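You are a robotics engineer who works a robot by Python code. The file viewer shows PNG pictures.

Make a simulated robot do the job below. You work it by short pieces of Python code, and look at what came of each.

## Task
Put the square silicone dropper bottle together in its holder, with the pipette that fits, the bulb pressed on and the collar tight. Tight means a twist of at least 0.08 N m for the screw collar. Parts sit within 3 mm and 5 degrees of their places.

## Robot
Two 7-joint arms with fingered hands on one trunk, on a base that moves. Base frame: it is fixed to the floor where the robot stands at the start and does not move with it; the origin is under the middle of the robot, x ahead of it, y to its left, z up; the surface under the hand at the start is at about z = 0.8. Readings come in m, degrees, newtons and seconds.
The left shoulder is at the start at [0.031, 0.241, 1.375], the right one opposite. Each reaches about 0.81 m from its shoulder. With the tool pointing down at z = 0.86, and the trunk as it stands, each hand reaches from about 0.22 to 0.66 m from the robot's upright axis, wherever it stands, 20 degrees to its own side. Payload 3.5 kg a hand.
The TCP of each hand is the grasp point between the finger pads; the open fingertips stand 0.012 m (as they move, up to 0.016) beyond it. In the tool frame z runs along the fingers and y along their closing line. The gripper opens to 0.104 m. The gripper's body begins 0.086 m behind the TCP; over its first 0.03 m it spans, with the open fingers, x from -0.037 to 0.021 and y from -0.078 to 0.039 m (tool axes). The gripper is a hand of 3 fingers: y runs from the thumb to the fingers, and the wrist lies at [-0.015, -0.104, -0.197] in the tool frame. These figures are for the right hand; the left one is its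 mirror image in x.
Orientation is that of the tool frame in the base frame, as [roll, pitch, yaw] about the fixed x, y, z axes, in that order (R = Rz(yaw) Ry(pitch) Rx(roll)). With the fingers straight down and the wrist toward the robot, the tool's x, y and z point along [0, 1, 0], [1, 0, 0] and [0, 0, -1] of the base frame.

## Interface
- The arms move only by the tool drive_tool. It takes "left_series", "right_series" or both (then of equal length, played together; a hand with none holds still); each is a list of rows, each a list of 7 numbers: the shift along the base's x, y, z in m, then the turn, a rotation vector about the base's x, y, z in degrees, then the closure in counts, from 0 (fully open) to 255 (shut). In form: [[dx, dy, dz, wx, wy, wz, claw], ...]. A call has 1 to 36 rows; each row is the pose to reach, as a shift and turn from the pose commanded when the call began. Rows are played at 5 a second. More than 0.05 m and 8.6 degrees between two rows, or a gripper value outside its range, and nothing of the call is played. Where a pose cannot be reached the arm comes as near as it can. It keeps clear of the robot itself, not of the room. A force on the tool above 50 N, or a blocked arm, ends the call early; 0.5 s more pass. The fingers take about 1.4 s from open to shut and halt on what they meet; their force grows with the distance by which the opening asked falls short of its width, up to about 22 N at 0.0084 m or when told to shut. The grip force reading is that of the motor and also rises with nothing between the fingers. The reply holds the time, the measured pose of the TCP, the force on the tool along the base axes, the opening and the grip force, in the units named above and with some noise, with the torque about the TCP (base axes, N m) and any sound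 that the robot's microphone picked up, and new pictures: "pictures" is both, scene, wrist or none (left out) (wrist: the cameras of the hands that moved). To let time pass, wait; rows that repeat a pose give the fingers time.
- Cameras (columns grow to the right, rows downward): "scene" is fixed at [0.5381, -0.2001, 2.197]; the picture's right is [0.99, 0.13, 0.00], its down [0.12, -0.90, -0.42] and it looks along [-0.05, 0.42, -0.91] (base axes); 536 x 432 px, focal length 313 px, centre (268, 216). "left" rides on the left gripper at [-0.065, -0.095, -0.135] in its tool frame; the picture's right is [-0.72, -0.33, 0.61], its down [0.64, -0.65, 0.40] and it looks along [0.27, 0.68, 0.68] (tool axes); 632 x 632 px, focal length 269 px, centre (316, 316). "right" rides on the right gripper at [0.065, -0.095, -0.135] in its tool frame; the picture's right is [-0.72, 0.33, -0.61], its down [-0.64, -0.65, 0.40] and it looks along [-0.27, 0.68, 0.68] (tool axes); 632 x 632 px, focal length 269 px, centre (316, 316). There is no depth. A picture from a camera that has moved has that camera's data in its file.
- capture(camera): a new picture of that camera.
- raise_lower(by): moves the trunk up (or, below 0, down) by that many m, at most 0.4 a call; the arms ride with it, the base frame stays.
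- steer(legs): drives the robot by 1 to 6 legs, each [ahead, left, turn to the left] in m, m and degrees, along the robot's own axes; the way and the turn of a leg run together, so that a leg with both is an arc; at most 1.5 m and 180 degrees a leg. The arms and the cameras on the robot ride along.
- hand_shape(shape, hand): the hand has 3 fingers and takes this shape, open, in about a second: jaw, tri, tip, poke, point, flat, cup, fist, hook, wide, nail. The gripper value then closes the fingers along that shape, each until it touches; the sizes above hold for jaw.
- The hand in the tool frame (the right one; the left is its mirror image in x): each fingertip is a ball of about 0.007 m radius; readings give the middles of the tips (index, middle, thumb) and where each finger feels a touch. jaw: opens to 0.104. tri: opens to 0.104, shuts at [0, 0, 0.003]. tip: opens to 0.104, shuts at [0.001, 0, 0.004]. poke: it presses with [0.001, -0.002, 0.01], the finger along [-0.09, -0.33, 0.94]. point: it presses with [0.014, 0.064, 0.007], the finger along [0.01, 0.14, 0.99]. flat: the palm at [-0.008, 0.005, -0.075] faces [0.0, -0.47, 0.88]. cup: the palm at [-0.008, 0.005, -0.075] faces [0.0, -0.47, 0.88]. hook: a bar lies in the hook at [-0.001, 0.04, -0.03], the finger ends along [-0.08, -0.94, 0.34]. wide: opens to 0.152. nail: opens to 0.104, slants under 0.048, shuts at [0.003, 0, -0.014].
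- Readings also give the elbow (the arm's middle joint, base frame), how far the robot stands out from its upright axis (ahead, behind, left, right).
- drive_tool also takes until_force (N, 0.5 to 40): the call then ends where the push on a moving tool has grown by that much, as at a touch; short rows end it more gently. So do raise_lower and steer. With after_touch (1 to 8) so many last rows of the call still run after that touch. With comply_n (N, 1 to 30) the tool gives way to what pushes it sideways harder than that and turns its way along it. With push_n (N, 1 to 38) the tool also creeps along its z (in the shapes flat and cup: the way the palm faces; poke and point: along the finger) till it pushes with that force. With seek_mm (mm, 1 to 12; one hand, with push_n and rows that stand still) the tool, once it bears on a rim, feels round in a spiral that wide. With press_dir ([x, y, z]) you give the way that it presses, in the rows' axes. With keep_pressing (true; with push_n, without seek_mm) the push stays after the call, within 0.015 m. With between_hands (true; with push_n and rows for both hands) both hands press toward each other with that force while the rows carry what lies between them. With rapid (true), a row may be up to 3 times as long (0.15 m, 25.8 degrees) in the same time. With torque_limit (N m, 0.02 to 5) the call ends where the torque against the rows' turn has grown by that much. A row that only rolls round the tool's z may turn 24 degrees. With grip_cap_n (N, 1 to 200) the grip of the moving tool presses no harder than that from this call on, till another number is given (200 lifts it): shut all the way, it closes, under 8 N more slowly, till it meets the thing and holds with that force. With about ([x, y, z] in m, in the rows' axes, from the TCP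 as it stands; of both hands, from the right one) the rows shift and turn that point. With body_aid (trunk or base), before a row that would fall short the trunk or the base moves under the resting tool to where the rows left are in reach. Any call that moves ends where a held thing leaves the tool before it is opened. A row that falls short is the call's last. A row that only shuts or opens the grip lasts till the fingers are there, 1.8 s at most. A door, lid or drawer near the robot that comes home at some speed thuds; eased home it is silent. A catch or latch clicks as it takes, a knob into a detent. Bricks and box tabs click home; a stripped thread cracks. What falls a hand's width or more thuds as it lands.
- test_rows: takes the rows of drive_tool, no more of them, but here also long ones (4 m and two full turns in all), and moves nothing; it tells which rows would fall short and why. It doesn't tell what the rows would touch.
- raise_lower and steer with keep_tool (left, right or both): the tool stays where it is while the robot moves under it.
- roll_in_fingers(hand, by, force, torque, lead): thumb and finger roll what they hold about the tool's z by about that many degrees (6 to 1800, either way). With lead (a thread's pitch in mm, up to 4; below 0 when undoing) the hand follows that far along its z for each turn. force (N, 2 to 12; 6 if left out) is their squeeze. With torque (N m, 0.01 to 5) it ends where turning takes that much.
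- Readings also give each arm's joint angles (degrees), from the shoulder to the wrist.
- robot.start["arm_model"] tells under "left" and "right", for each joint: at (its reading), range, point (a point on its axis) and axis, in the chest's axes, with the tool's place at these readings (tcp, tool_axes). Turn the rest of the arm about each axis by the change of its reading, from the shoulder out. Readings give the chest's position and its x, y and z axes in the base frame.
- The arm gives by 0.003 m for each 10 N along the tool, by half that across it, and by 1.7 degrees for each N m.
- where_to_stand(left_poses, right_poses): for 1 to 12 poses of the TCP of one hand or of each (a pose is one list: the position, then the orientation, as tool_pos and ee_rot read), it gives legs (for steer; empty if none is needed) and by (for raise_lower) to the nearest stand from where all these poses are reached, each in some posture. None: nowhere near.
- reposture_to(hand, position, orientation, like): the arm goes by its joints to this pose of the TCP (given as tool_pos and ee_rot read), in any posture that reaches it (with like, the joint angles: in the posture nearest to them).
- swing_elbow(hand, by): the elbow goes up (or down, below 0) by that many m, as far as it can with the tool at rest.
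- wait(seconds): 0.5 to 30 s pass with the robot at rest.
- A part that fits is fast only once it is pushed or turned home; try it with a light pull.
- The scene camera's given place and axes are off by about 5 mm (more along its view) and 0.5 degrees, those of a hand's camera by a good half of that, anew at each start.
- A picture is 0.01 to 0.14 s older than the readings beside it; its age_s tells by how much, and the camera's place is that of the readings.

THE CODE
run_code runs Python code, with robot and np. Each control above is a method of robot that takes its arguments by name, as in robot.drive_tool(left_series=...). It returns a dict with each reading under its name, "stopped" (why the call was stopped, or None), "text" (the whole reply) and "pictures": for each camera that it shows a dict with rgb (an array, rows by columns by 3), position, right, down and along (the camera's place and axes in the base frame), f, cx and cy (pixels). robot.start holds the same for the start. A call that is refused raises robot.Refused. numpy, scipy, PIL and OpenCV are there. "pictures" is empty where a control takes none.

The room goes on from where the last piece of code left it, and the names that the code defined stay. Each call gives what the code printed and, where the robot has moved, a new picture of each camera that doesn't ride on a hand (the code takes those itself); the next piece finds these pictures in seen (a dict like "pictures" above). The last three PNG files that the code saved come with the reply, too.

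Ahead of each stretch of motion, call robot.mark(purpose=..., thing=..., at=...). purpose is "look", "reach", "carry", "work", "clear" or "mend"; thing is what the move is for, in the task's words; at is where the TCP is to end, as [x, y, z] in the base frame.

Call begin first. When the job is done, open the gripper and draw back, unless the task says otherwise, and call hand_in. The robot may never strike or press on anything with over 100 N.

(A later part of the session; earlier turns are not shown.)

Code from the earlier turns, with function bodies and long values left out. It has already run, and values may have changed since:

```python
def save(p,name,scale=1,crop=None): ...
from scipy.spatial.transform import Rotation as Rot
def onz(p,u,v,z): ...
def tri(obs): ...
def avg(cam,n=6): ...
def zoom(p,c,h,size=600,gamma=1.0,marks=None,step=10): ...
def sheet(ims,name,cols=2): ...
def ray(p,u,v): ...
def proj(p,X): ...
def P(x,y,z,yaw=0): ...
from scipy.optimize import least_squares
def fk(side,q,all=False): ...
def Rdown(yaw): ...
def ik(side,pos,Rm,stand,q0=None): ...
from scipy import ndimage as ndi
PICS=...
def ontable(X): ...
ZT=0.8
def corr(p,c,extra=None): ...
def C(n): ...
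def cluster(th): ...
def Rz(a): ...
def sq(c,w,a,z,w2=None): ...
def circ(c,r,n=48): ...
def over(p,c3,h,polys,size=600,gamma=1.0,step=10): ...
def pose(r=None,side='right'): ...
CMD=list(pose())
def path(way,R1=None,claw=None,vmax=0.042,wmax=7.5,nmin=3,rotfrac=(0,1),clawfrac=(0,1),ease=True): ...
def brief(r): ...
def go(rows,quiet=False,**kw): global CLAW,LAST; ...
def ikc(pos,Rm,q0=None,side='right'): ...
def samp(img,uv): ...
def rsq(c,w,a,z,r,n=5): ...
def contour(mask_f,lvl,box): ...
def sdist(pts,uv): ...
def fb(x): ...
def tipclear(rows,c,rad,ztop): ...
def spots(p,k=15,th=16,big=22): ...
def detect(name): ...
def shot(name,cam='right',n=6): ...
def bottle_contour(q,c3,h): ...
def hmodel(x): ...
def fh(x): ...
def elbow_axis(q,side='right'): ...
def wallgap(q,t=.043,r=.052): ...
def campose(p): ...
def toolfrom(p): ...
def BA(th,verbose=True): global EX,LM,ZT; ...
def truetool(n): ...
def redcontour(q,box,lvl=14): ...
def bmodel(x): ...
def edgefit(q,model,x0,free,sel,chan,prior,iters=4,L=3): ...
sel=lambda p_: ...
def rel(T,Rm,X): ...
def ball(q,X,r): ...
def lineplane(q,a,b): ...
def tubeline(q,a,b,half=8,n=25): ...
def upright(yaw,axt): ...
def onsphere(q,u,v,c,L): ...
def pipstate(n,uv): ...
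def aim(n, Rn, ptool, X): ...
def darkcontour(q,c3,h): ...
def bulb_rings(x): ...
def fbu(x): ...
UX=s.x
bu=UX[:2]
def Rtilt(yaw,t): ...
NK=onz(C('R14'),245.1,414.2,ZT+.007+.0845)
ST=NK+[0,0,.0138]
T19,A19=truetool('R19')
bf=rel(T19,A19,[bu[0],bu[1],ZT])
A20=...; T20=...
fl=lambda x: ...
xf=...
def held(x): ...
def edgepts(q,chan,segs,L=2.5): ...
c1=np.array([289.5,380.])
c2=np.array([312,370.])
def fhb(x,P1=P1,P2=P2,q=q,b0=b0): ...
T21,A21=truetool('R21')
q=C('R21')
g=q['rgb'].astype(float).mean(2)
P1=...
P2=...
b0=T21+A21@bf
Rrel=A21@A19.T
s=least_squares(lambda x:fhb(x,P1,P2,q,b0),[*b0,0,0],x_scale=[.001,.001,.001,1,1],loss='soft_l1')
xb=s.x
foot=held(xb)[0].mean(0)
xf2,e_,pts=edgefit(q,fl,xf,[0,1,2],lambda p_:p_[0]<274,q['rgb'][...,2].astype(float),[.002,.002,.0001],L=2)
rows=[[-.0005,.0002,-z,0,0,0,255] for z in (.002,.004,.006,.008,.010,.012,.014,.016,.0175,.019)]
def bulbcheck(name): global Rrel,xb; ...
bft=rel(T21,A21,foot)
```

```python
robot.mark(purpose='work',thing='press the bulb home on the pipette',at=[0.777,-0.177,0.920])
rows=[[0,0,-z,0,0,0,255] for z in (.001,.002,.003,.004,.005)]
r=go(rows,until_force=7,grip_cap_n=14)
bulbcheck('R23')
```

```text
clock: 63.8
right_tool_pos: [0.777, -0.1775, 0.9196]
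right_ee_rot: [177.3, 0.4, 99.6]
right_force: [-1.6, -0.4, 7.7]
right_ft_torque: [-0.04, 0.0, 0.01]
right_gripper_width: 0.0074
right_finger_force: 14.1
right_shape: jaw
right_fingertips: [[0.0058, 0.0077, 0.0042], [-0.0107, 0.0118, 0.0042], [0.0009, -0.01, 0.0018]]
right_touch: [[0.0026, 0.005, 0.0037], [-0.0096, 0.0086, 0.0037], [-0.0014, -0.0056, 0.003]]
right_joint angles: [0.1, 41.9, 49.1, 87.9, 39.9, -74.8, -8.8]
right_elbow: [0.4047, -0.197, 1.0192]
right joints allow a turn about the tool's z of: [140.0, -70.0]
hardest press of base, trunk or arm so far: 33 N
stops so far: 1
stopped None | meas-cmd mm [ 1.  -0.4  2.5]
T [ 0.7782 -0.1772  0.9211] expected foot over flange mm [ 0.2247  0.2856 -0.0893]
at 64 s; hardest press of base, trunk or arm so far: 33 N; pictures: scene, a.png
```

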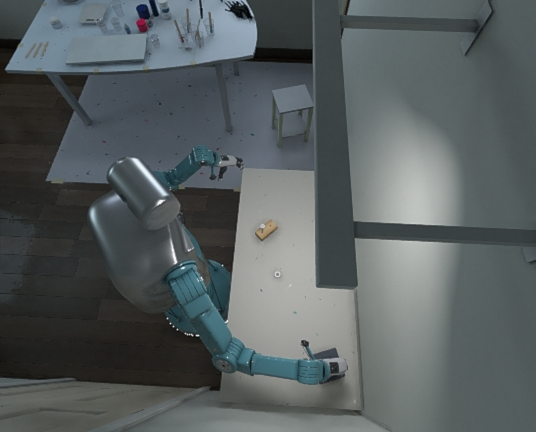

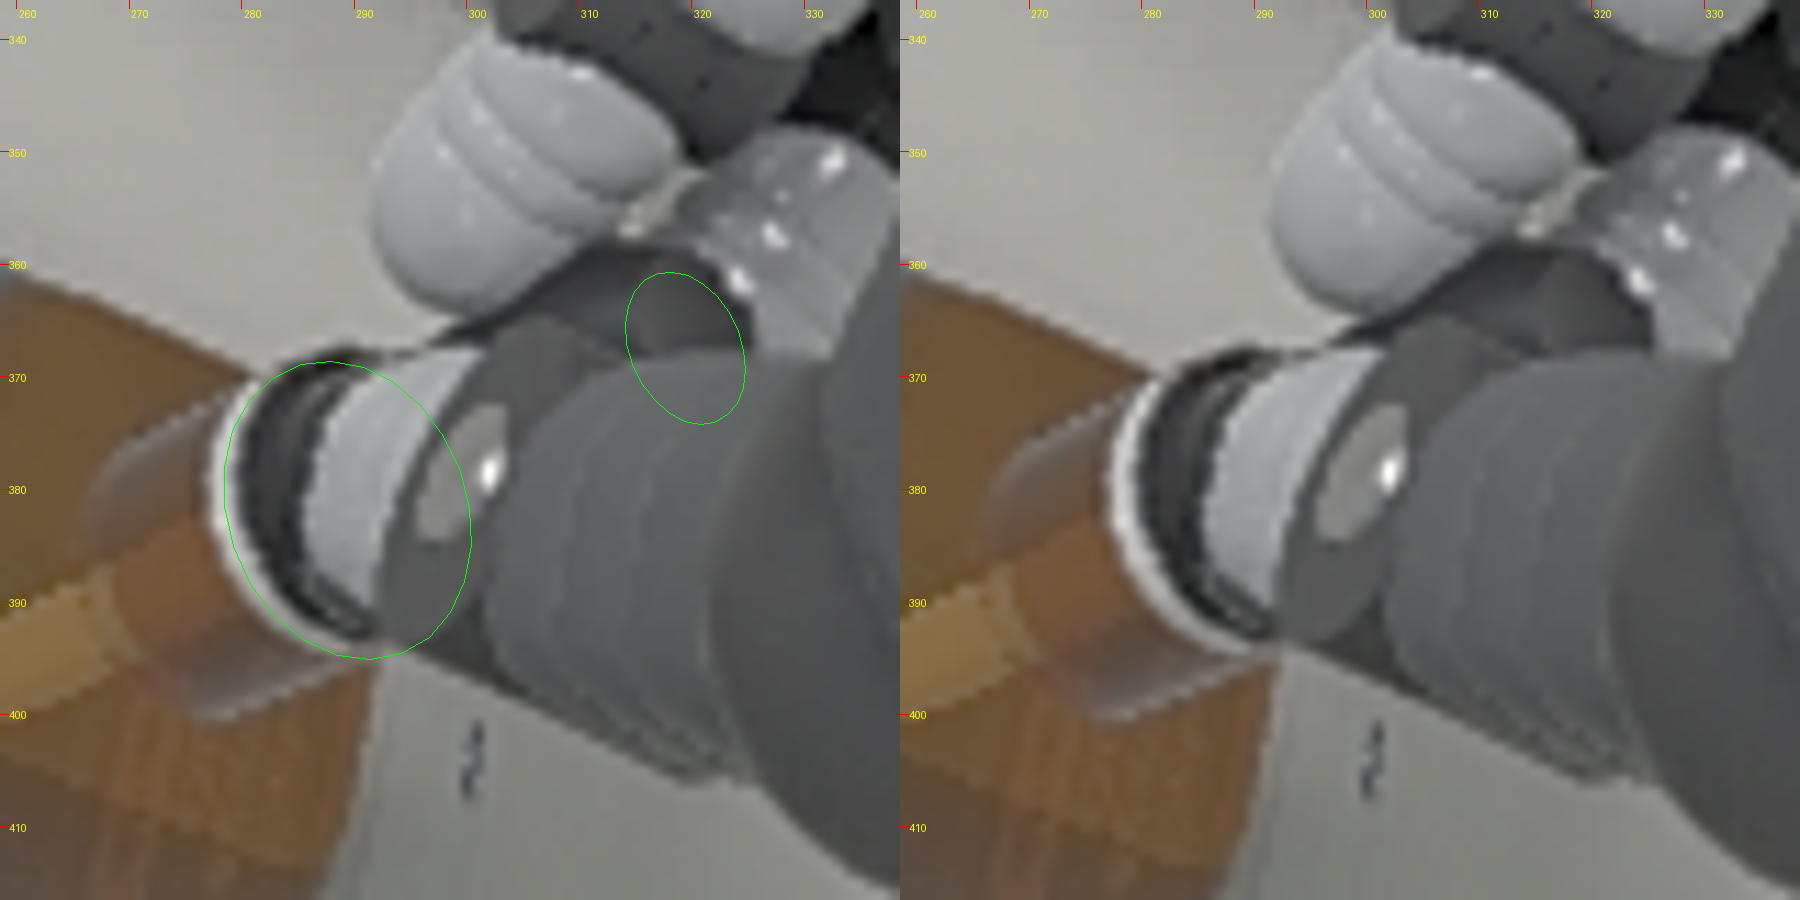

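```python
robot.mark(purpose='work',thing='light pull on the bulb to check its fit',at=[0.777,-0.177,0.925])
rows=[[0,0,z,0,0,0,255] for z in (.003,.0055,.0075)]
r=go(rows,until_force=12)
p=shot('R24'); BA(0.002,False); print(truetool('R24')[0])
sheet([zoom(PICS[n][1],(272,385),42,900,gamma=.6) for n in ('R23','R24')],'a.png')
```

```text
clock: 64.9
right_tool_pos: [0.7772, -0.1774, 0.9223]
right_ee_rot: [177.6, 0.3, 99.6]
right_force: [1.2, 1.0, -0.5]
right_ft_torque: [0.0, 0.01, 0.03]
right_gripper_width: 0.0057
right_finger_force: 9.9
right_shape: jaw
right_fingertips: [[0.0058, 0.0077, 0.0042], [-0.0121, 0.0107, 0.004], [0.0009, -0.01, 0.0032]]
right_touch: [[0.0012, 0.006, 0.0042], [-0.0096, 0.0073, 0.0038], [-0.002, -0.0062, 0.0034]]
right_joint angles: [0.1, 42.1, 49.3, 88.3, 40.1, -75.5, -8.5]
right_elbow: [0.4062, -0.194, 1.0231]
right joints allow a turn about the tool's z of: [140.0, -70.0]
hardest press of base, trunk or arm so far: 33 N
stops so far: 1
stopped None | meas-cmd mm [ 1.2 -0.3 -2.3]
[ 0.7776 -0.1772  0.9229]
at 65 s; hardest press of base, trunk or arm so far: 33 N; pictures: scene, a.png
```

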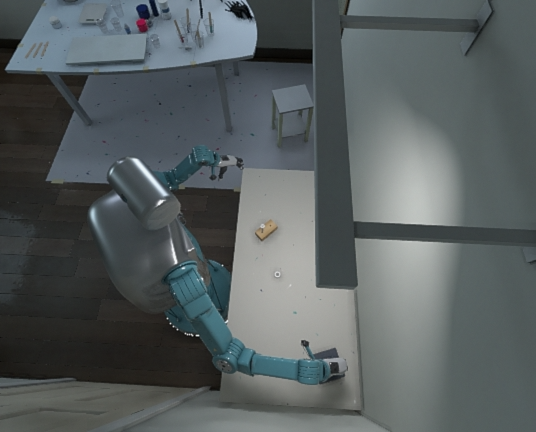

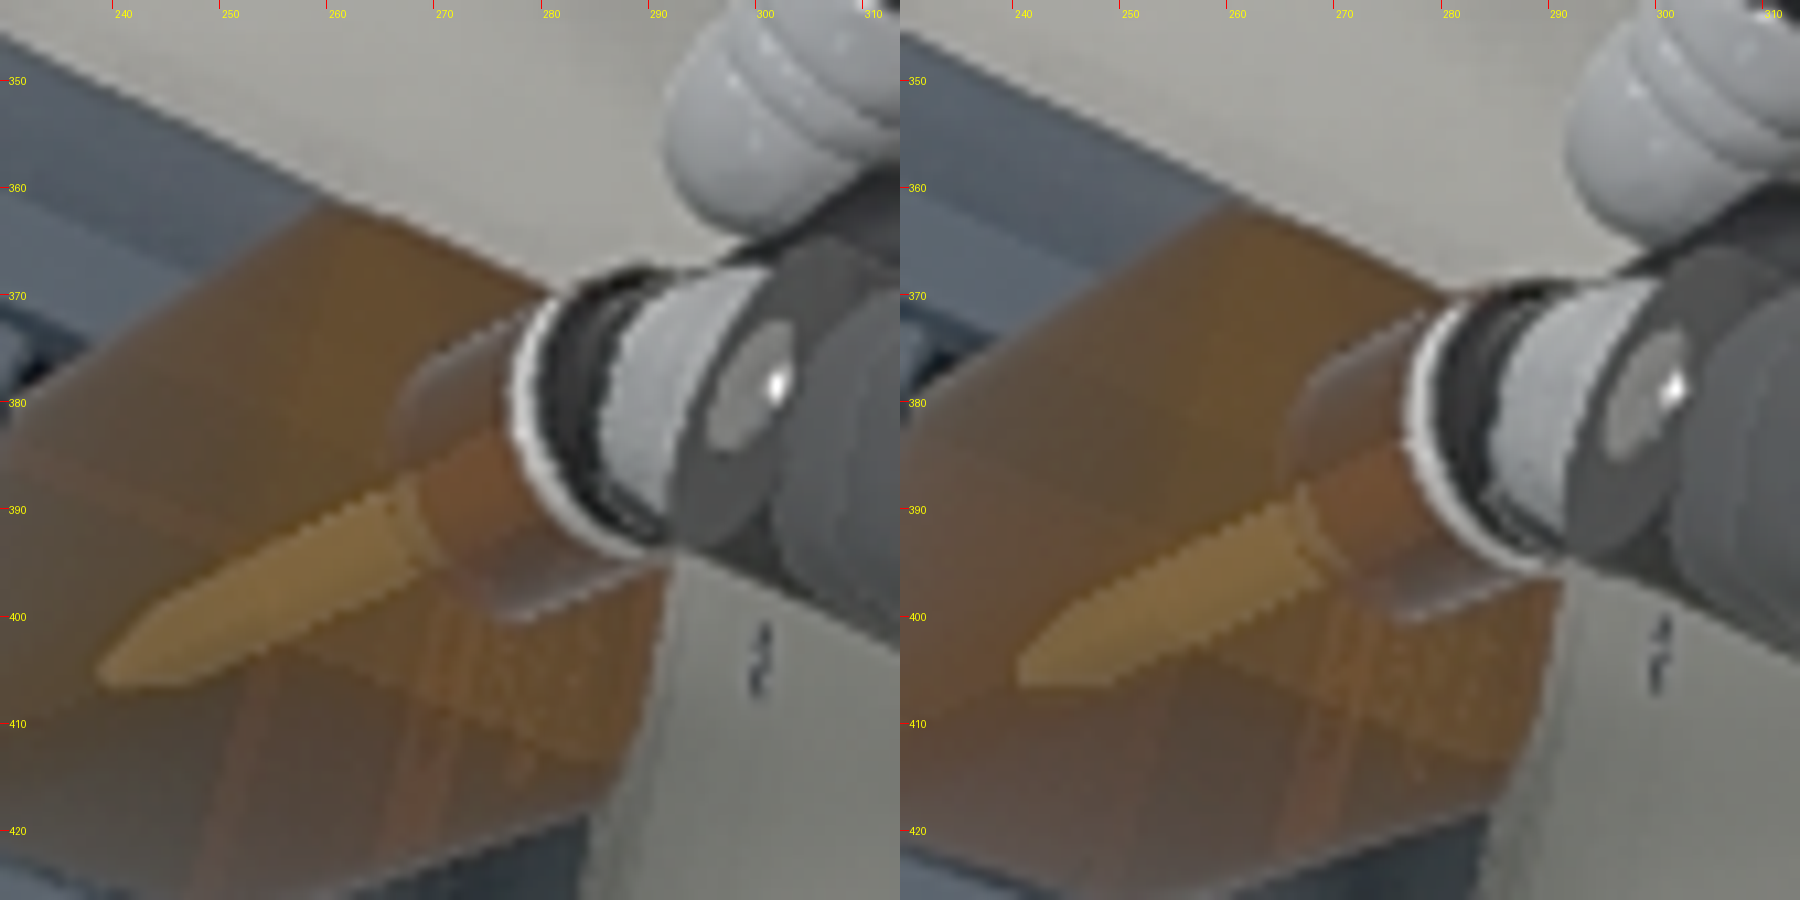

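```python
rows=[[0,0,z,0,0,0,255] for z in (.002,.004)]
r=go(rows,until_force=4)
p=shot('R25'); BA(0.002,False); print(truetool('R25')[0])
sheet([zoom(PICS[n][1],(272,385),42,900,gamma=.6) for n in ('R24','R25')],'a.png')
```

```text
clock: 66.0
right_tool_pos: [0.778, -0.1774, 0.9276]
right_ee_rot: [177.6, 0.3, 99.7]
right_force: [-0.5, -0.1, 0.5]
right_ft_torque: [-0.02, 0.02, 0.0]
right_gripper_width: 0.007
right_finger_force: 9.9
right_shape: jaw
right_fingertips: [[0.0058, 0.0077, 0.0042], [-0.0108, 0.0114, 0.0035], [0.0008, -0.0119, 0.003]]
right_touch: [[0.0006, 0.0057, 0.0041], [-0.008, 0.0074, 0.004], [-0.0027, -0.0058, 0.0034]]
right_joint angles: [0.3, 42.6, 49.3, 88.4, 40.2, -76.0, -8.3]
right_elbow: [0.4041, -0.1969, 1.0222]
right joints allow a turn about the tool's z of: [140.0, -70.0]
hardest press of base, trunk or arm so far: 33 N
stops so far: 1
stopped None | meas-cmd mm [ 2.  -0.3 -1. ]
[ 0.7784 -0.1772  0.9276]
at 66 s; hardest press of base, trunk or arm so far: 33 N; pictures: scene, a.png
```

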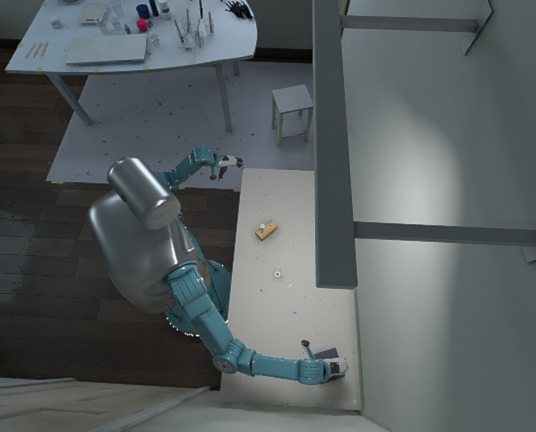

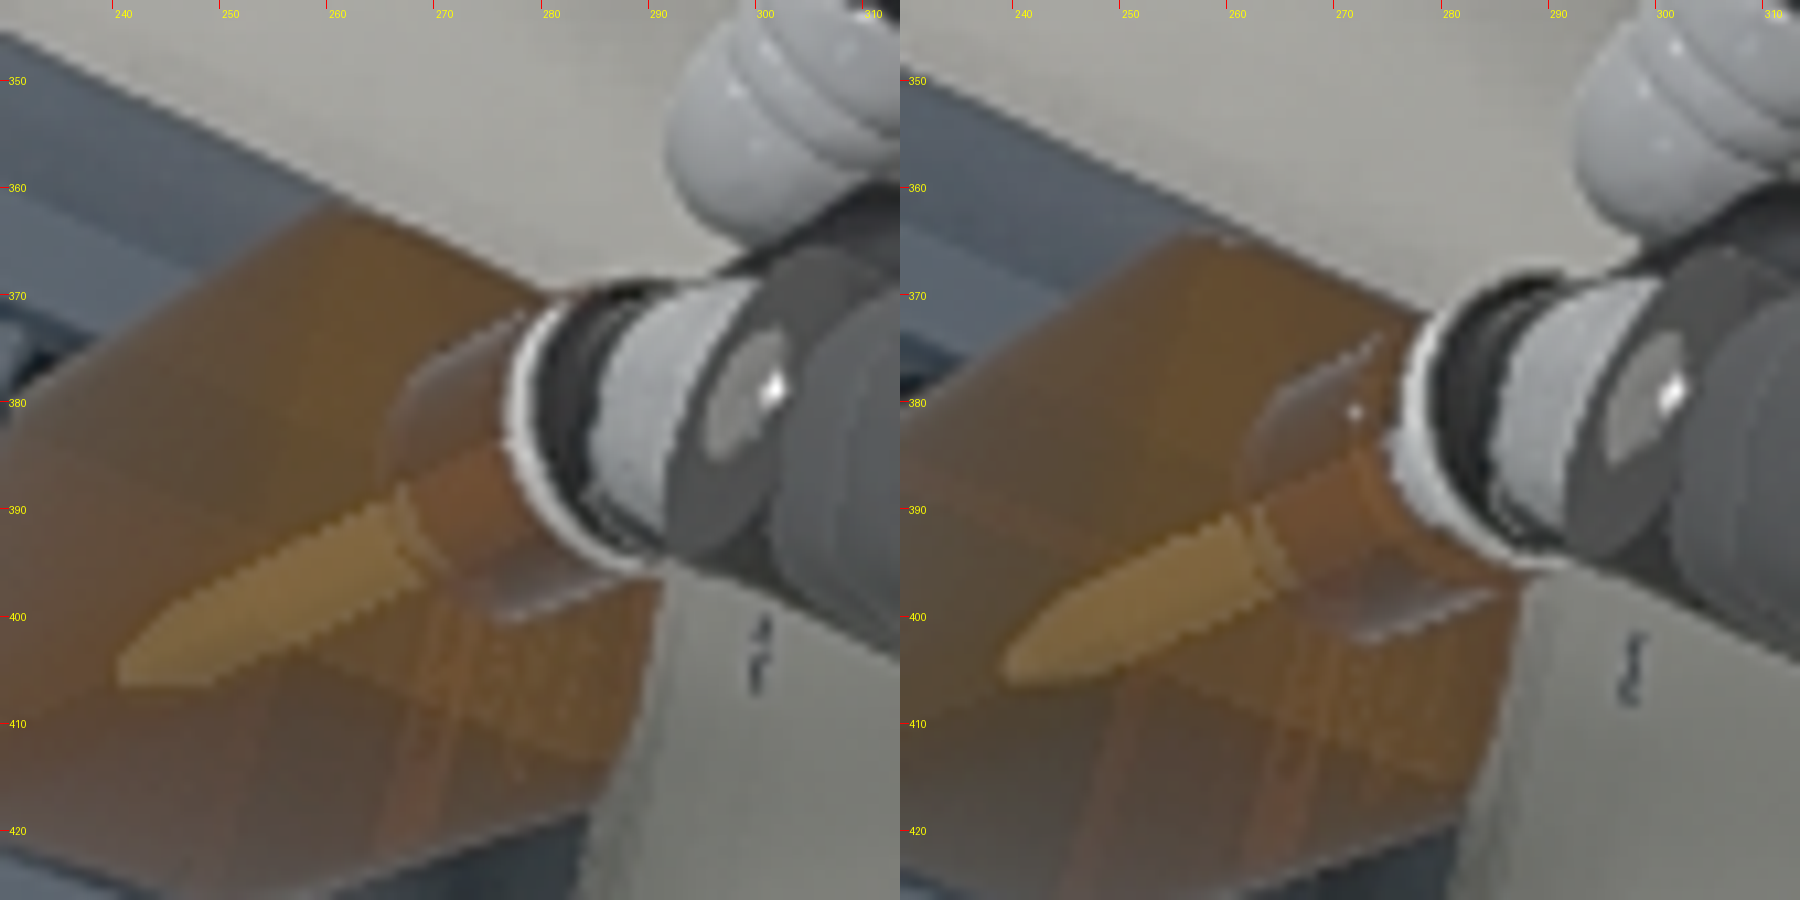

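```python
robot.mark(purpose='carry',thing='pipette with bulb, back on the neck',at=[0.778,-0.177,0.921])
r=go([[0,0,-z,0,0,0,255] for z in (.003,.005,.007,.0085,.010)],until_force=3)
if r['right_tool_pos'][2]<0.9235:
    robot.mark(purpose='clear',thing='the bulb',at=[0.772,-0.155,0.958])
    CLAW=120
    rows=[[0,0,0,0,0,0,200],[0,0,0.001,0,0,0,120]]+path([CMD[0]+[-.001,.004,.018],[.772,-.155,.958]],Rdown(12),vmax=.022)
    r=go(rows); p=shot('R26'); BA(0.002,False); q=C('R26')
    seat=[g_-[bu[0],bu[1],ZT]+[xf[0],xf[1],NK[2]+.002] for g_ in bulb_rings(np.r_[bu,UX[2:]])]
    sheet([over(q,ST,45,[seat[0],seat[-1]],900,gamma=.55),over(q,ST,45,[],900,gamma=.55)],'a.png',2)
```

```text
clock: 67.6
right_tool_pos: [0.7775, -0.1763, 0.9209]
right_ee_rot: [177.6, 0.3, 99.7]
right_force: [0.5, 0.2, 0.6]
right_ft_torque: [0.02, 0.0, 0.04]
right_gripper_width: 0.0071
right_finger_force: 12.2
right_shape: jaw
right_fingertips: [[0.0058, 0.006, 0.0037], [-0.0122, 0.0111, 0.0029], [-0.0003, -0.0093, 0.0023]]
right_touch: [[0.0017, 0.0048, 0.0034], [-0.0095, 0.0064, 0.0025], [-0.0027, -0.0059, 0.0031]]
right_joint angles: [0.1, 42.1, 49.1, 88.1, 40.0, -75.3, -8.6]
right_elbow: [0.4052, -0.1941, 1.0202]
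right joints allow a turn about the tool's z of: [140.0, -70.0]
hardest press of base, trunk or arm so far: 33 N
stops so far: 1
stopped in row 5 (right hand): the force on the tool changed by as much as was asked; the commanded pose now lies on the row's line, as far along as the tool got
stopped stopped in row 5 (right hand): the force on the tool changed by as much as was asked; the commanded pose now lies on the row's line, as far along as the tool got | meas-cmd mm [0. 0. 0.]
clock: 69.9
right_tool_pos: [0.7718, -0.156, 0.9572]
right_ee_rot: [-179.9, 0.4, 102.2]
right_force: [-1.5, 0.9, -1.1]
right_ft_torque: [0.02, -0.03, -0.02]
right_gripper_width: 0.0537
right_finger_force: 0.1
right_shape: jaw
right_fingertips: [[0.006, 0.0343, 0.0033], [-0.0107, 0.0339, 0.0034], [0.0002, -0.0358, 0.0032]]
right_joint angles: [1.7, 45.8, 47.2, 92.2, 41.8, -83.0, -5.2]
right_elbow: [0.4222, -0.2012, 1.0342]
right joints allow a turn about the tool's z of: [150.0, -80.0]
hardest press of base, trunk or arm so far: 33 N
stops so far: 1
stopped None | meas-cmd mm [-0.2 -1.  -0.8]
at 70 s; hardest press of base, trunk or arm so far: 33 N; pictures: scene, a.png
```

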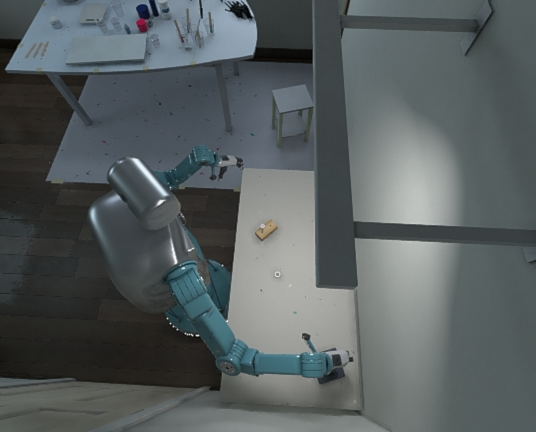

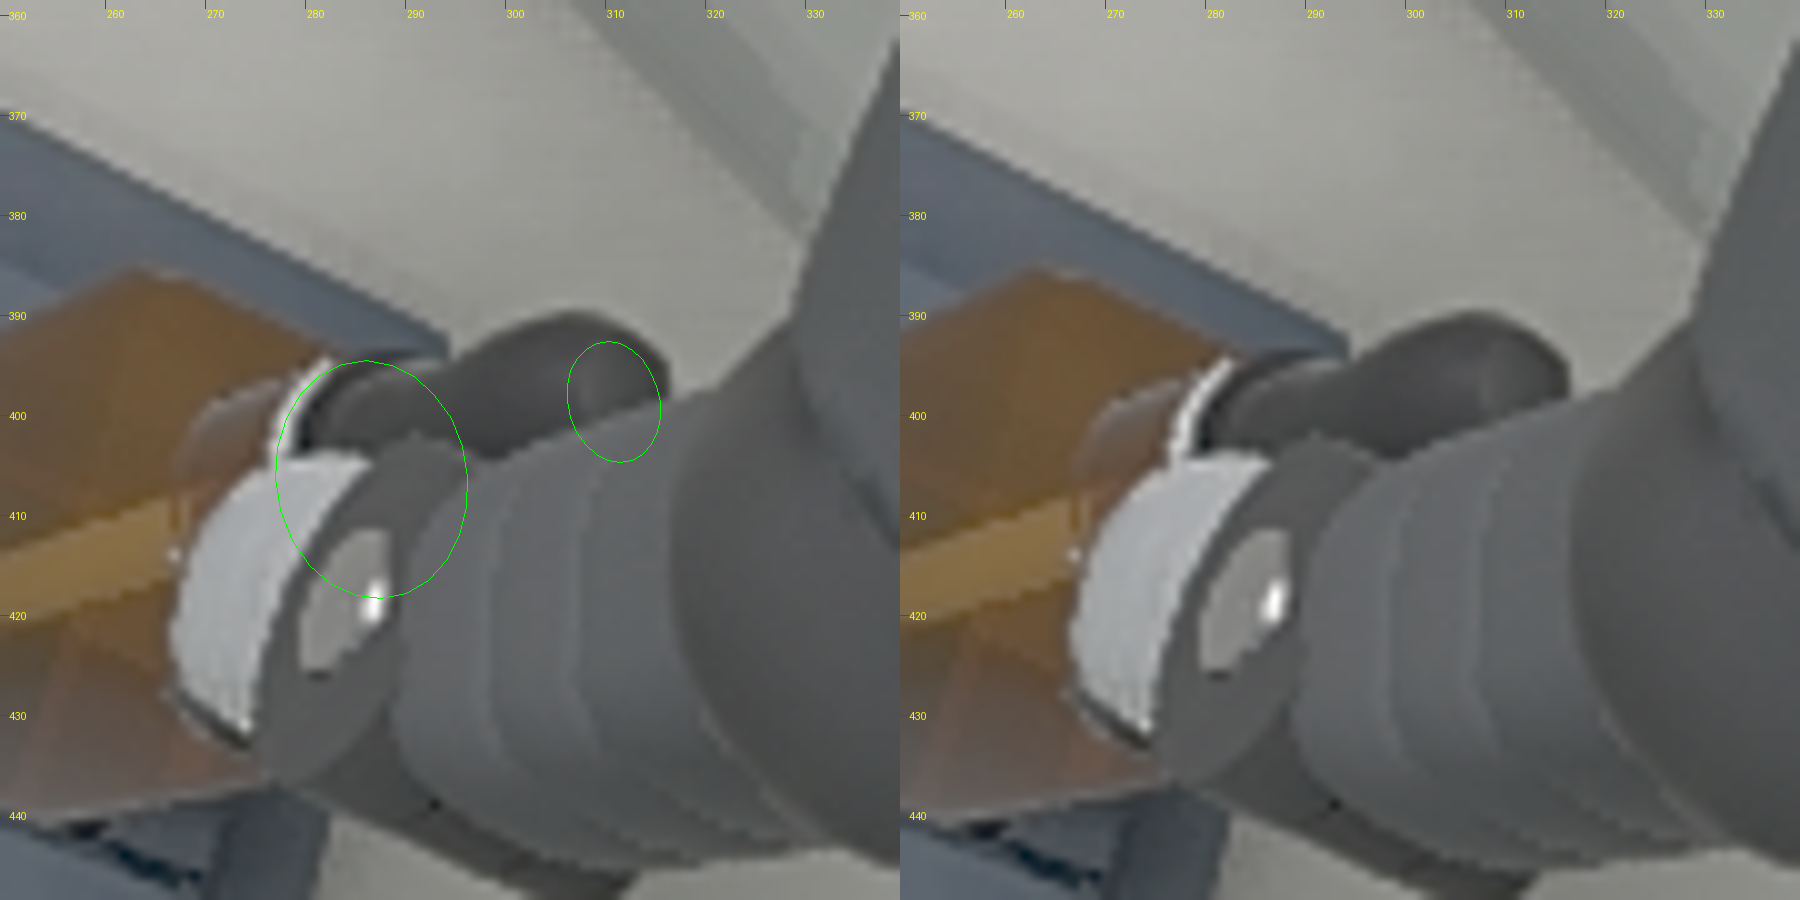

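```python
co,e_=tri([(C('L0'),441,351),(C('R0'),86.5,239),(C('R3'),223.6,224),(C('R1'),238.8,421.7),(C('R2'),285.4,406)]); print(co,e_,ZT)
robot.mark(purpose='reach',thing='the screw collar',at=[co[0],co[1],ZT+.0145])
r=robot.hand_shape(shape='tip',hand='right'); brief(r); LAST=r; CLAW=0
p=shot('R27'); BA(0.002,False); save(p,'r.png',1.6); q=C('R27')
sheet([over(q,ST,45,[seat[0],seat[-1]],900,gamma=.55),over(q,ST,45,[],900,gamma=.55)],'a.png',2)
Rc_=Rdown(25); Tc=np.array([co[0],co[1],ZT+.0145])
rows=path([[.70,-.03,.94],[.59,.105,.885],Tc+[.004,-.004,.03],Tc+[0,0,.014]],Rc_,claw=120,rotfrac=(0,.8),clawfrac=(.25,.8),vmax=.044)
print(len(rows),robot.test_rows(right_series=rows)['text'],ikc(Tc,Rc_))
```

```text
[0.5346 0.1591 0.8181] [array([-0.1,  0.1]), array([0.1, 0.2]), array([-0.1, -0.1]), array([ 0.1, -0. ]), array([ 0.1, -0.1])] 0.8016128860104405
clock: 70.8
right_tool_pos: [0.7719, -0.1563, 0.9573]
right_ee_rot: [179.9, 0.3, 102.1]
right_force: [0.5, 0.6, -0.1]
right_ft_torque: [-0.04, -0.02, -0.01]
right_gripper_width: 0.0924
right_finger_force: 0.0
right_shape: tip
right_fingertips: [[-0.0006, 0.0586, 0.0029], [-0.0094, -0.004, -0.0455], [0.0006, -0.0584, 0.0027]]
right_joint angles: [1.7, 45.8, 47.3, 92.1, 41.9, -83.0, -5.3]
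right_elbow: [0.4222, -0.2012, 1.0342]
hardest press of base, trunk or arm so far: 33 N
stops so far: 1
13 every row is in reach
right fingertips at the last pose, as now bent (base frame): [[0.588, 0.183, 0.829], [0.534, 0.148, 0.878], [0.481, 0.133, 0.829]] (array([ -7.,  24., -11., 127.,  -1., -78.,  37.]), np.float64(0.0), array([ 0.32, -0.14,  0.95]))
at 73 s; hardest press of base, trunk or arm so far: 33 N; pictures: scene, r.png, a.png
```

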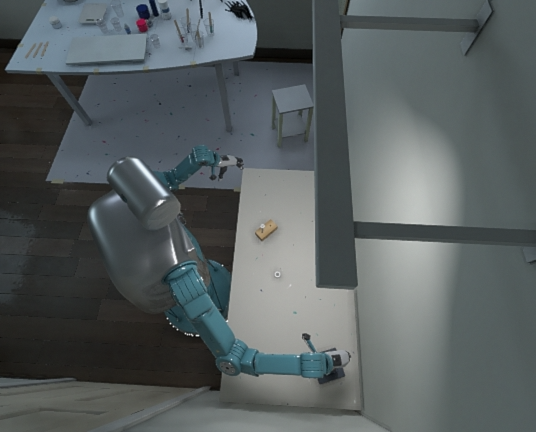

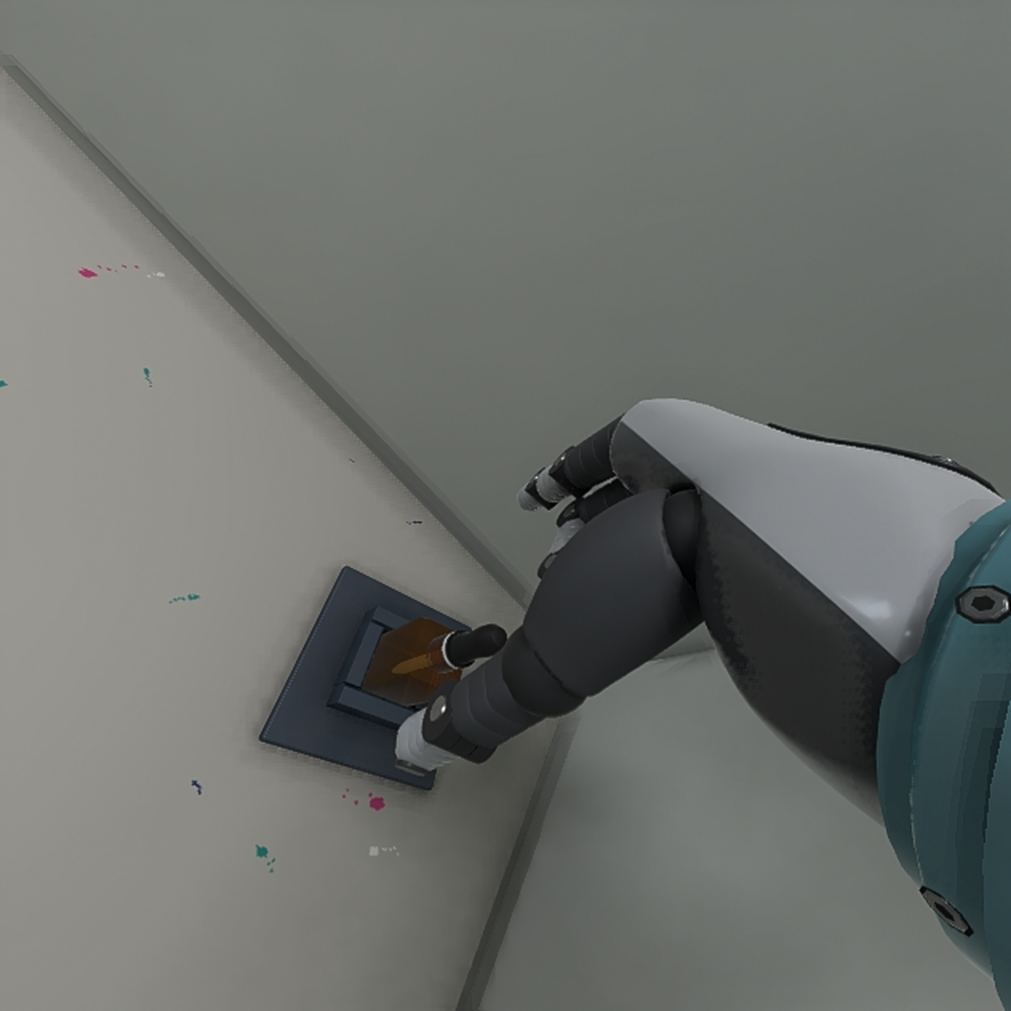

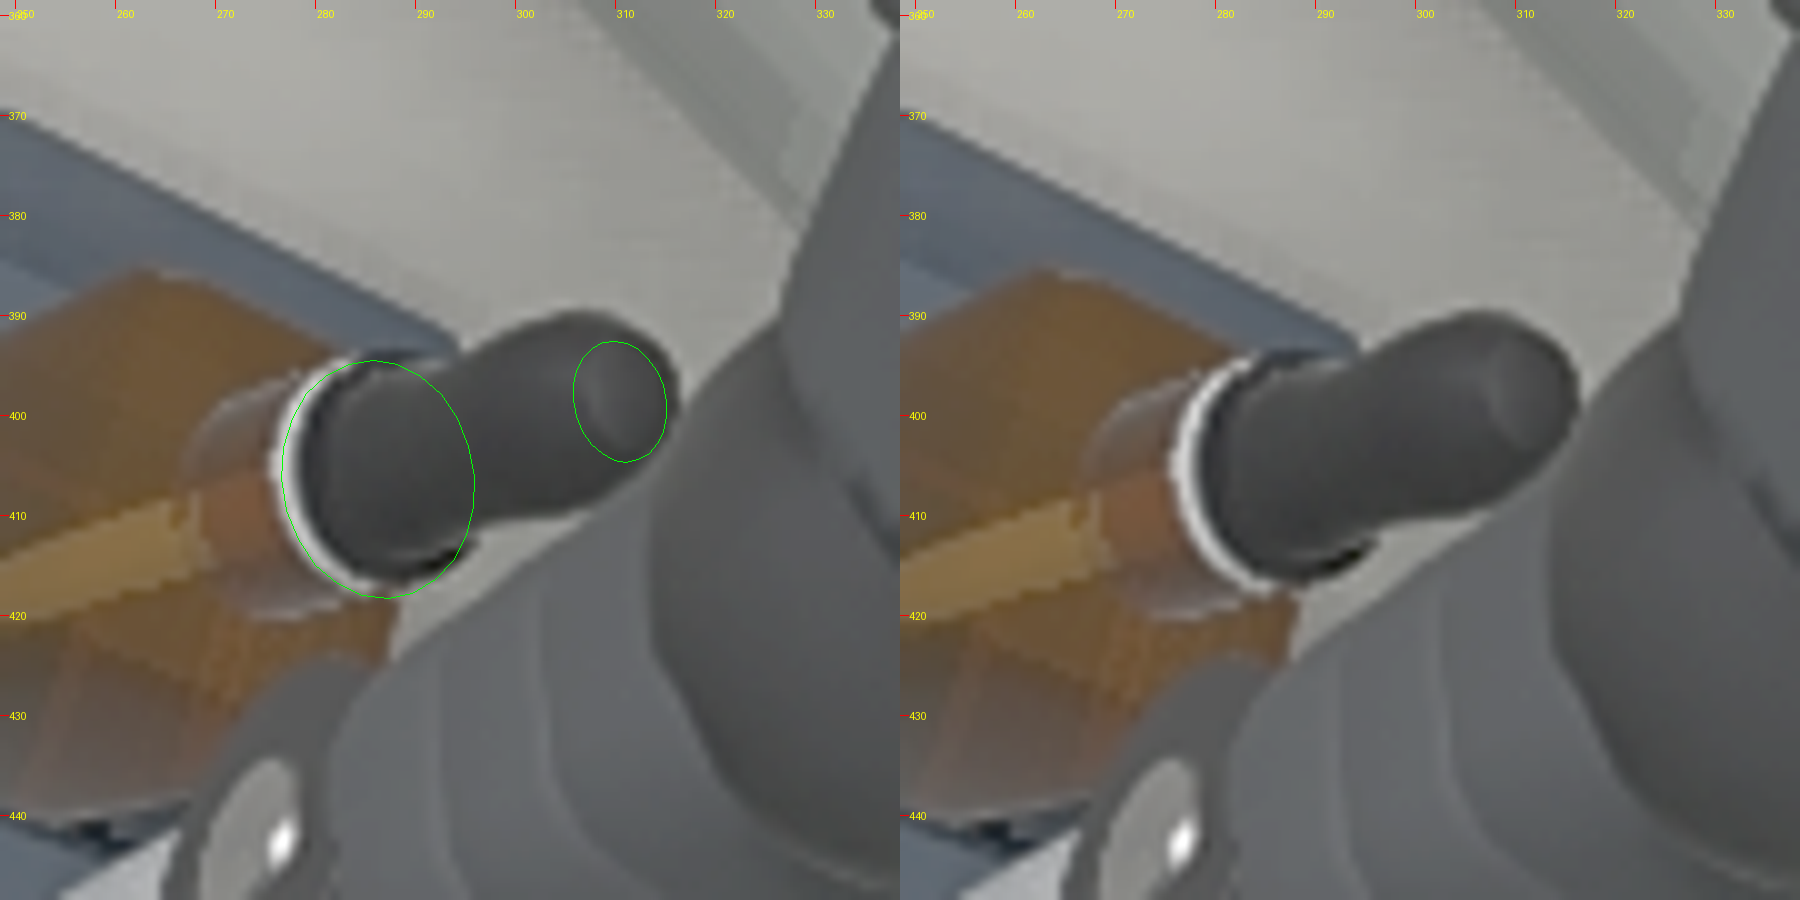

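```python
Tc=np.array([co[0],co[1],ZT+.0150])-Rc_@np.array([.0003,0,0])
rows=path([[.70,-.03,.94],[.59,.105,.885],Tc+[.004,-.004,.028],Tc+[0,0,.003]],Rc_,claw=125,rotfrac=(0,.8),clawfrac=(.25,.8),vmax=.044)
t=robot.test_rows(right_series=rows)['text']; print(len(rows),t); print(np.array(rows)[-5:,:3]+CMD[0]-Tc)
if 'every row' in t:
    r=go(rows); p=shot('R28'); BA(0.003,False); BA(0.002,False); T28,A28=truetool('R28'); print(T28,'collar top in tool',rel(T28,A28,co))
    tips=np.array(LAST['right_fingertips'])@A28.T+T28; q=C('R28')
    sheet([over(q,co+[0,0,.01],62,[circ(co,.0137),circ(co,.0082),circ([co[0],co[1],ZT],.0137)]+[ball(q,x,.007) for x in tips],1000,gamma=.7)],'a.png',1)
```

```text
14 every row is in reach
right fingertips at the last pose, as now bent (base frame): [[0.588, 0.183, 0.818], [0.534, 0.148, 0.867], [0.481, 0.133, 0.819]]
[[ 0.05   -0.0484  0.0653]
 [ 0.0252 -0.0241  0.0511]
 [ 0.008  -0.0078  0.0357]
 [ 0.0018 -0.0018  0.019 ]
 [ 0.      0.      0.003 ]]
clock: 78.7
right_tool_pos: [0.5332, 0.1577, 0.8193]
right_ee_rot: [-179.8, 0.3, 114.9]
right_force: [0.3, 0.1, 0.1]
right_ft_torque: [-0.01, 0.01, 0.01]
right_gripper_width: 0.0528
right_finger_force: 0.1
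right_shape: tip
right_fingertips: [[-0.0005, 0.033, 0.0039], [-0.0085, -0.0045, -0.0472], [0.0004, -0.035, 0.0034]]
right_joint angles: [-8.1, 13.8, -4.2, 127.9, -3.8, -78.8, 26.3]
right_elbow: [0.2758, -0.109, 0.9405]
right joints allow a turn about the tool's z of: [30.0, -250.0]
hardest press of base, trunk or arm so far: 33 N
stops so far: 1
stopped None | meas-cmd mm [-1.5 -1.2 -0.3]
[0.5344 0.1579 0.8205] collar top in tool [0.001  0.0007 0.0024]
at 79 s; hardest press of base, trunk or arm so far: 33 N; pictures: scene, a.png
```

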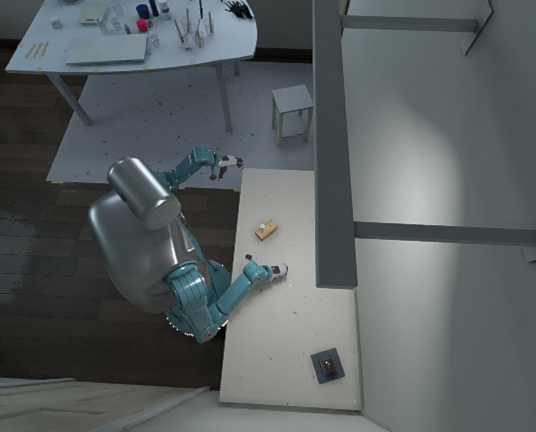

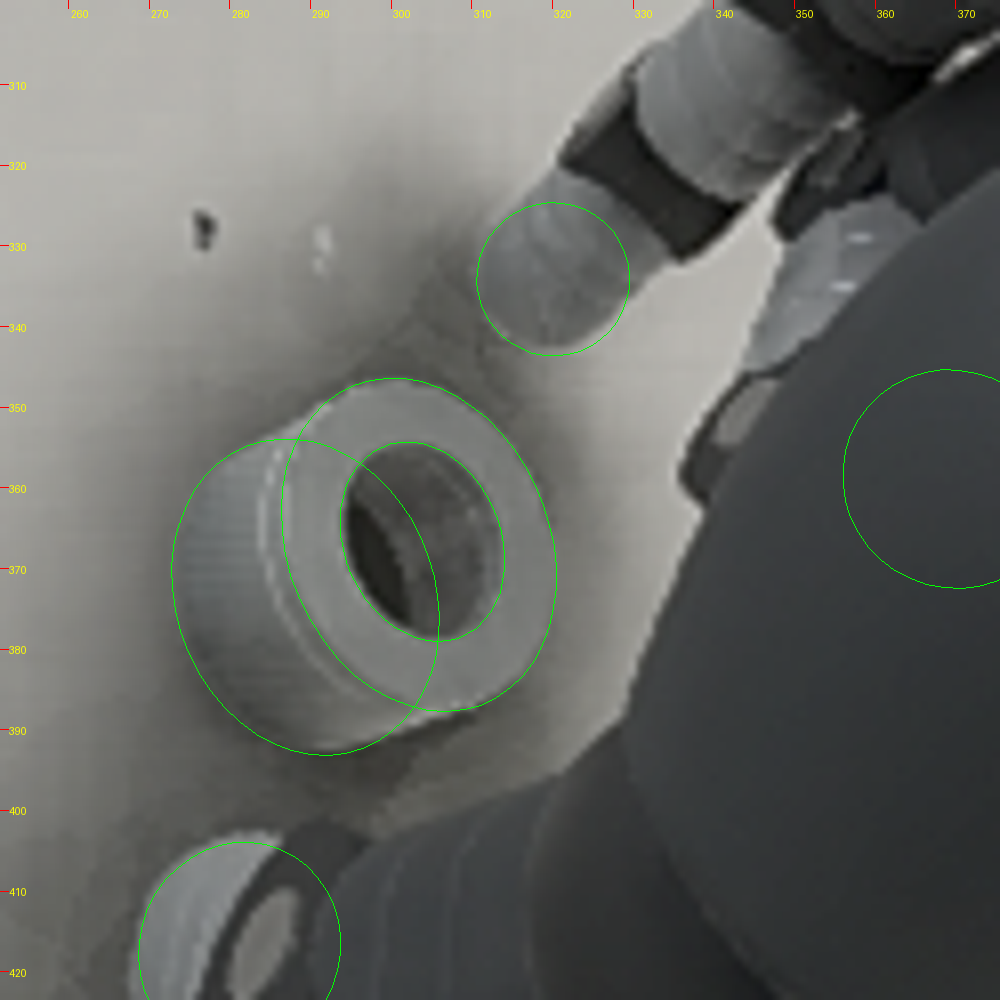

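```python
sheet([zoom(PICS['R27'][1],(345,335),40,900,gamma=.5),zoom(PICS['R28'][1],(340,335),40,900,gamma=.5)],'a.png')
sheet([zoom(PICS['R12'][1],(320,345),50,900,gamma=.5),zoom(PICS['L12'][1],(455,100),62,900,gamma=.5)],'b.png')
```

```text
at 79 s; hardest press of base, trunk or arm so far: 33 N; pictures: a.png, b.png
```

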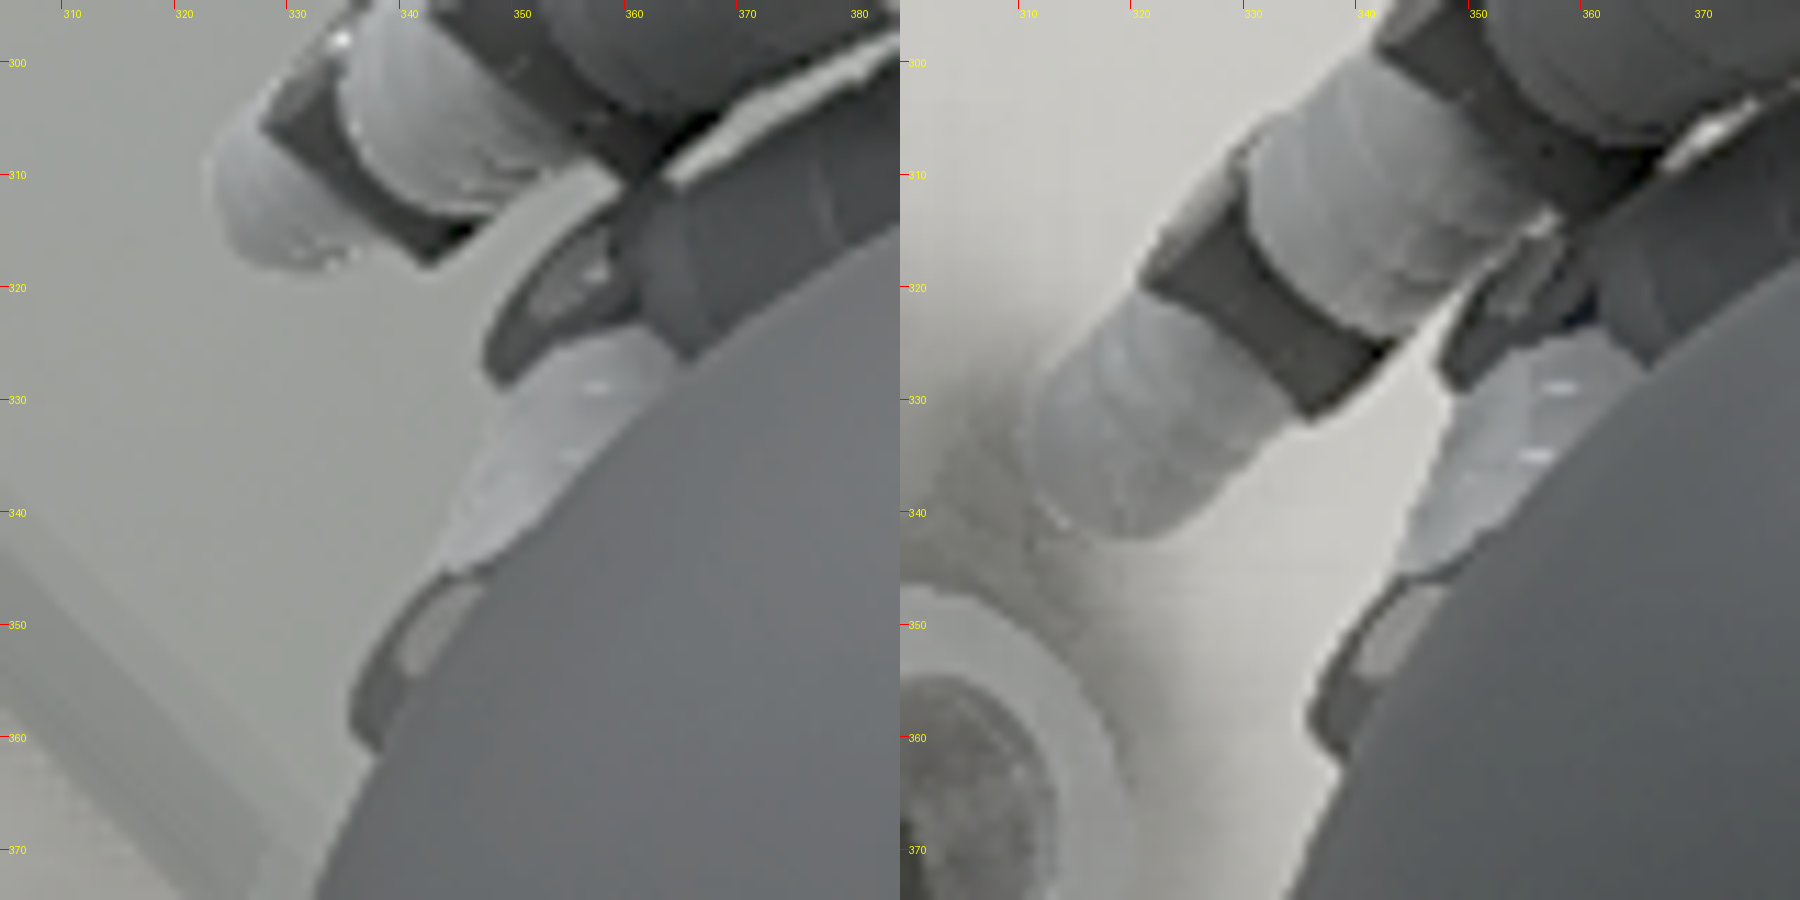

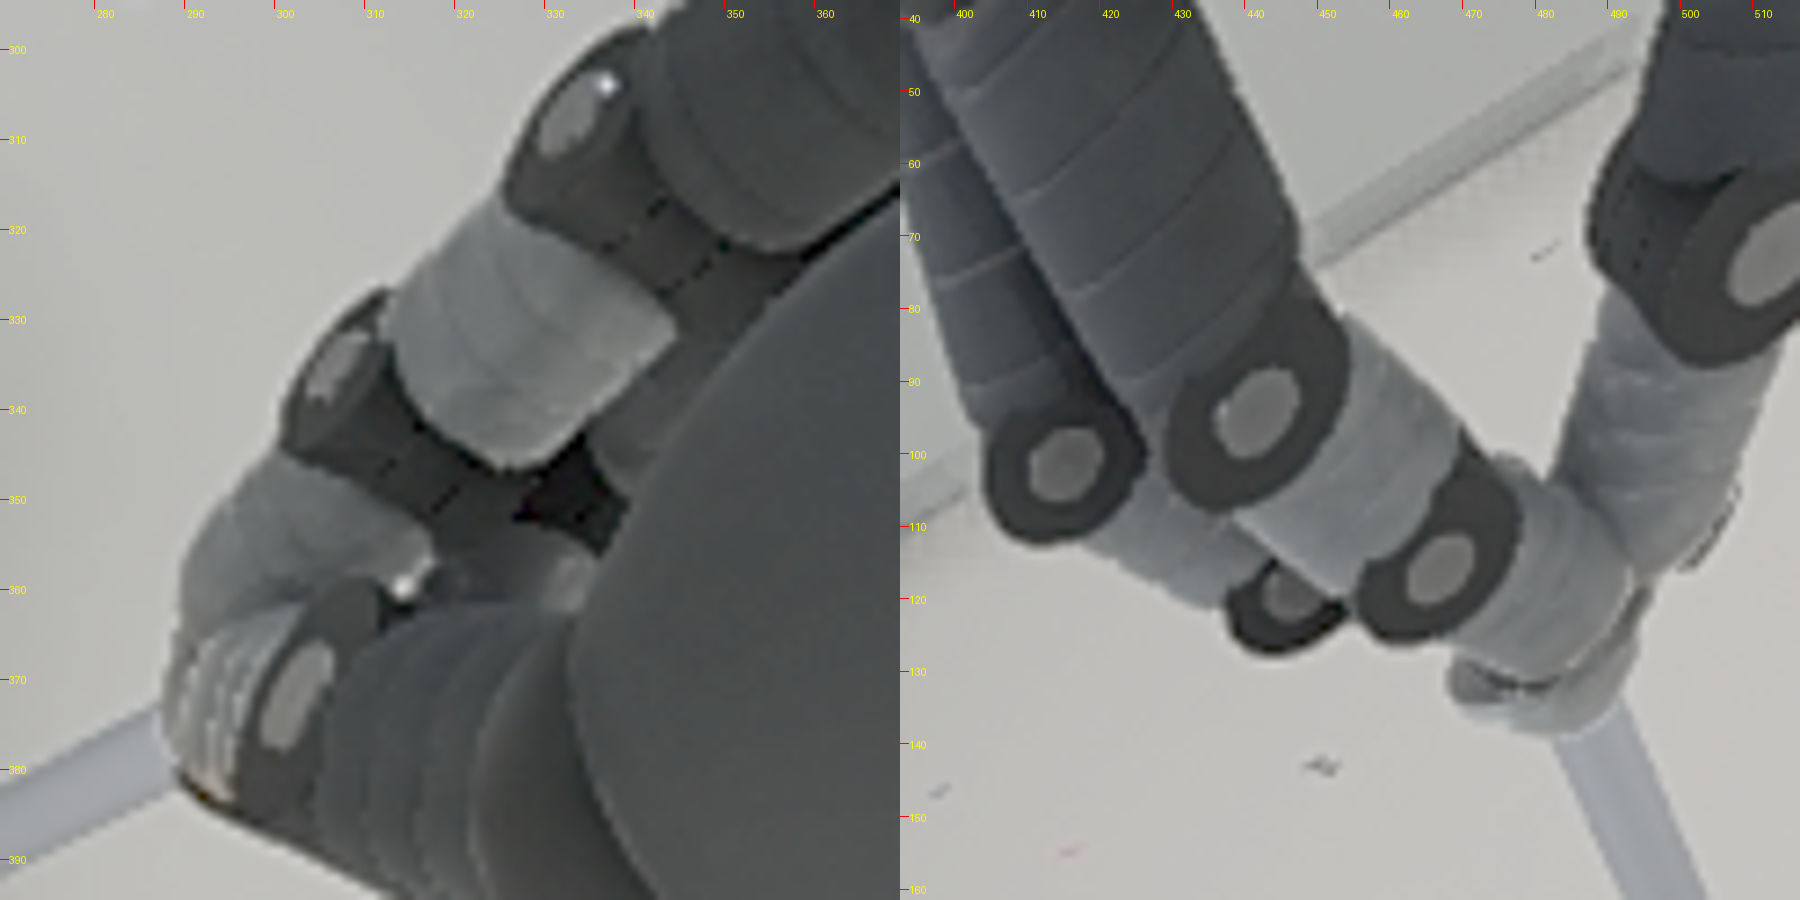

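```python
T12,A12=truetool('R12')
D=rel(T12,A12,tri([(C('R12'),306.8,335.2),(C('L12'),467,115.8)])[0]); Pp=rel(T12,A12,tri([(C('R12'),333.2,307.3),(C('L12'),441.7,94.3)])[0])
it=np.array([0.0059,0.003,0.003]); print('DIP face',D,'PIP face',Pp,'distal yz',np.linalg.norm((D-it)[1:]),'mid yz',np.linalg.norm((D-Pp)[1:]))
q=C('R28'); mt=np.array([-0.009,-0.0043,-0.0465])
def onx(u,v,x):
    o,d=ray(q,u,v); o=rel(T28,A28,o); d=A28.T@d; return o+d*(x-o[0])/d[0]
for x in (0,-.001,-.002,-.003,-.004,-.006):
    a=onx(343.7,350.3,x); b=onx(354.5,319.3,x); print(x,a,'distal',np.linalg.norm((a-mt)[1:]).round(4),b,'mid',np.linalg.norm((a-b)[1:]).round(4),'rim',np.linalg.norm(onx(335.7,358,x)-a).round(4))
```

```text
DIP face [ 0.0145  0.011  -0.0109] PIP face [ 0.0167  0.0209 -0.0343] distal yz 0.016019575797737842 mid yz 0.02541575817597046
0 [ 0.     -0.     -0.0344] distal 0.0129 [ 0.      0.0262 -0.0344] mid 0.0262 rim 0.0063
-0.001 [-0.001   0.0015 -0.0328] distal 0.0149 [-0.001   0.0281 -0.0329] mid 0.0266 rim 0.0064
-0.002 [-0.002   0.003  -0.0313] distal 0.0169 [-0.002   0.03   -0.0313] mid 0.027 rim 0.0065
-0.003 [-0.003   0.0045 -0.0297] distal 0.019 [-0.003   0.0319 -0.0297] mid 0.0274 rim 0.0066
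-0.004 [-0.004   0.006  -0.0281] distal 0.0211 [-0.004   0.0338 -0.0282] mid 0.0278 rim 0.0067
-0.006 [-0.006  0.009 -0.025] distal 0.0253 [-0.006   0.0376 -0.025 ] mid 0.0287 rim 0.0069
at 79 s; hardest press of base, trunk or arm so far: 33 N; pictures: none, as the robot has not moved
```

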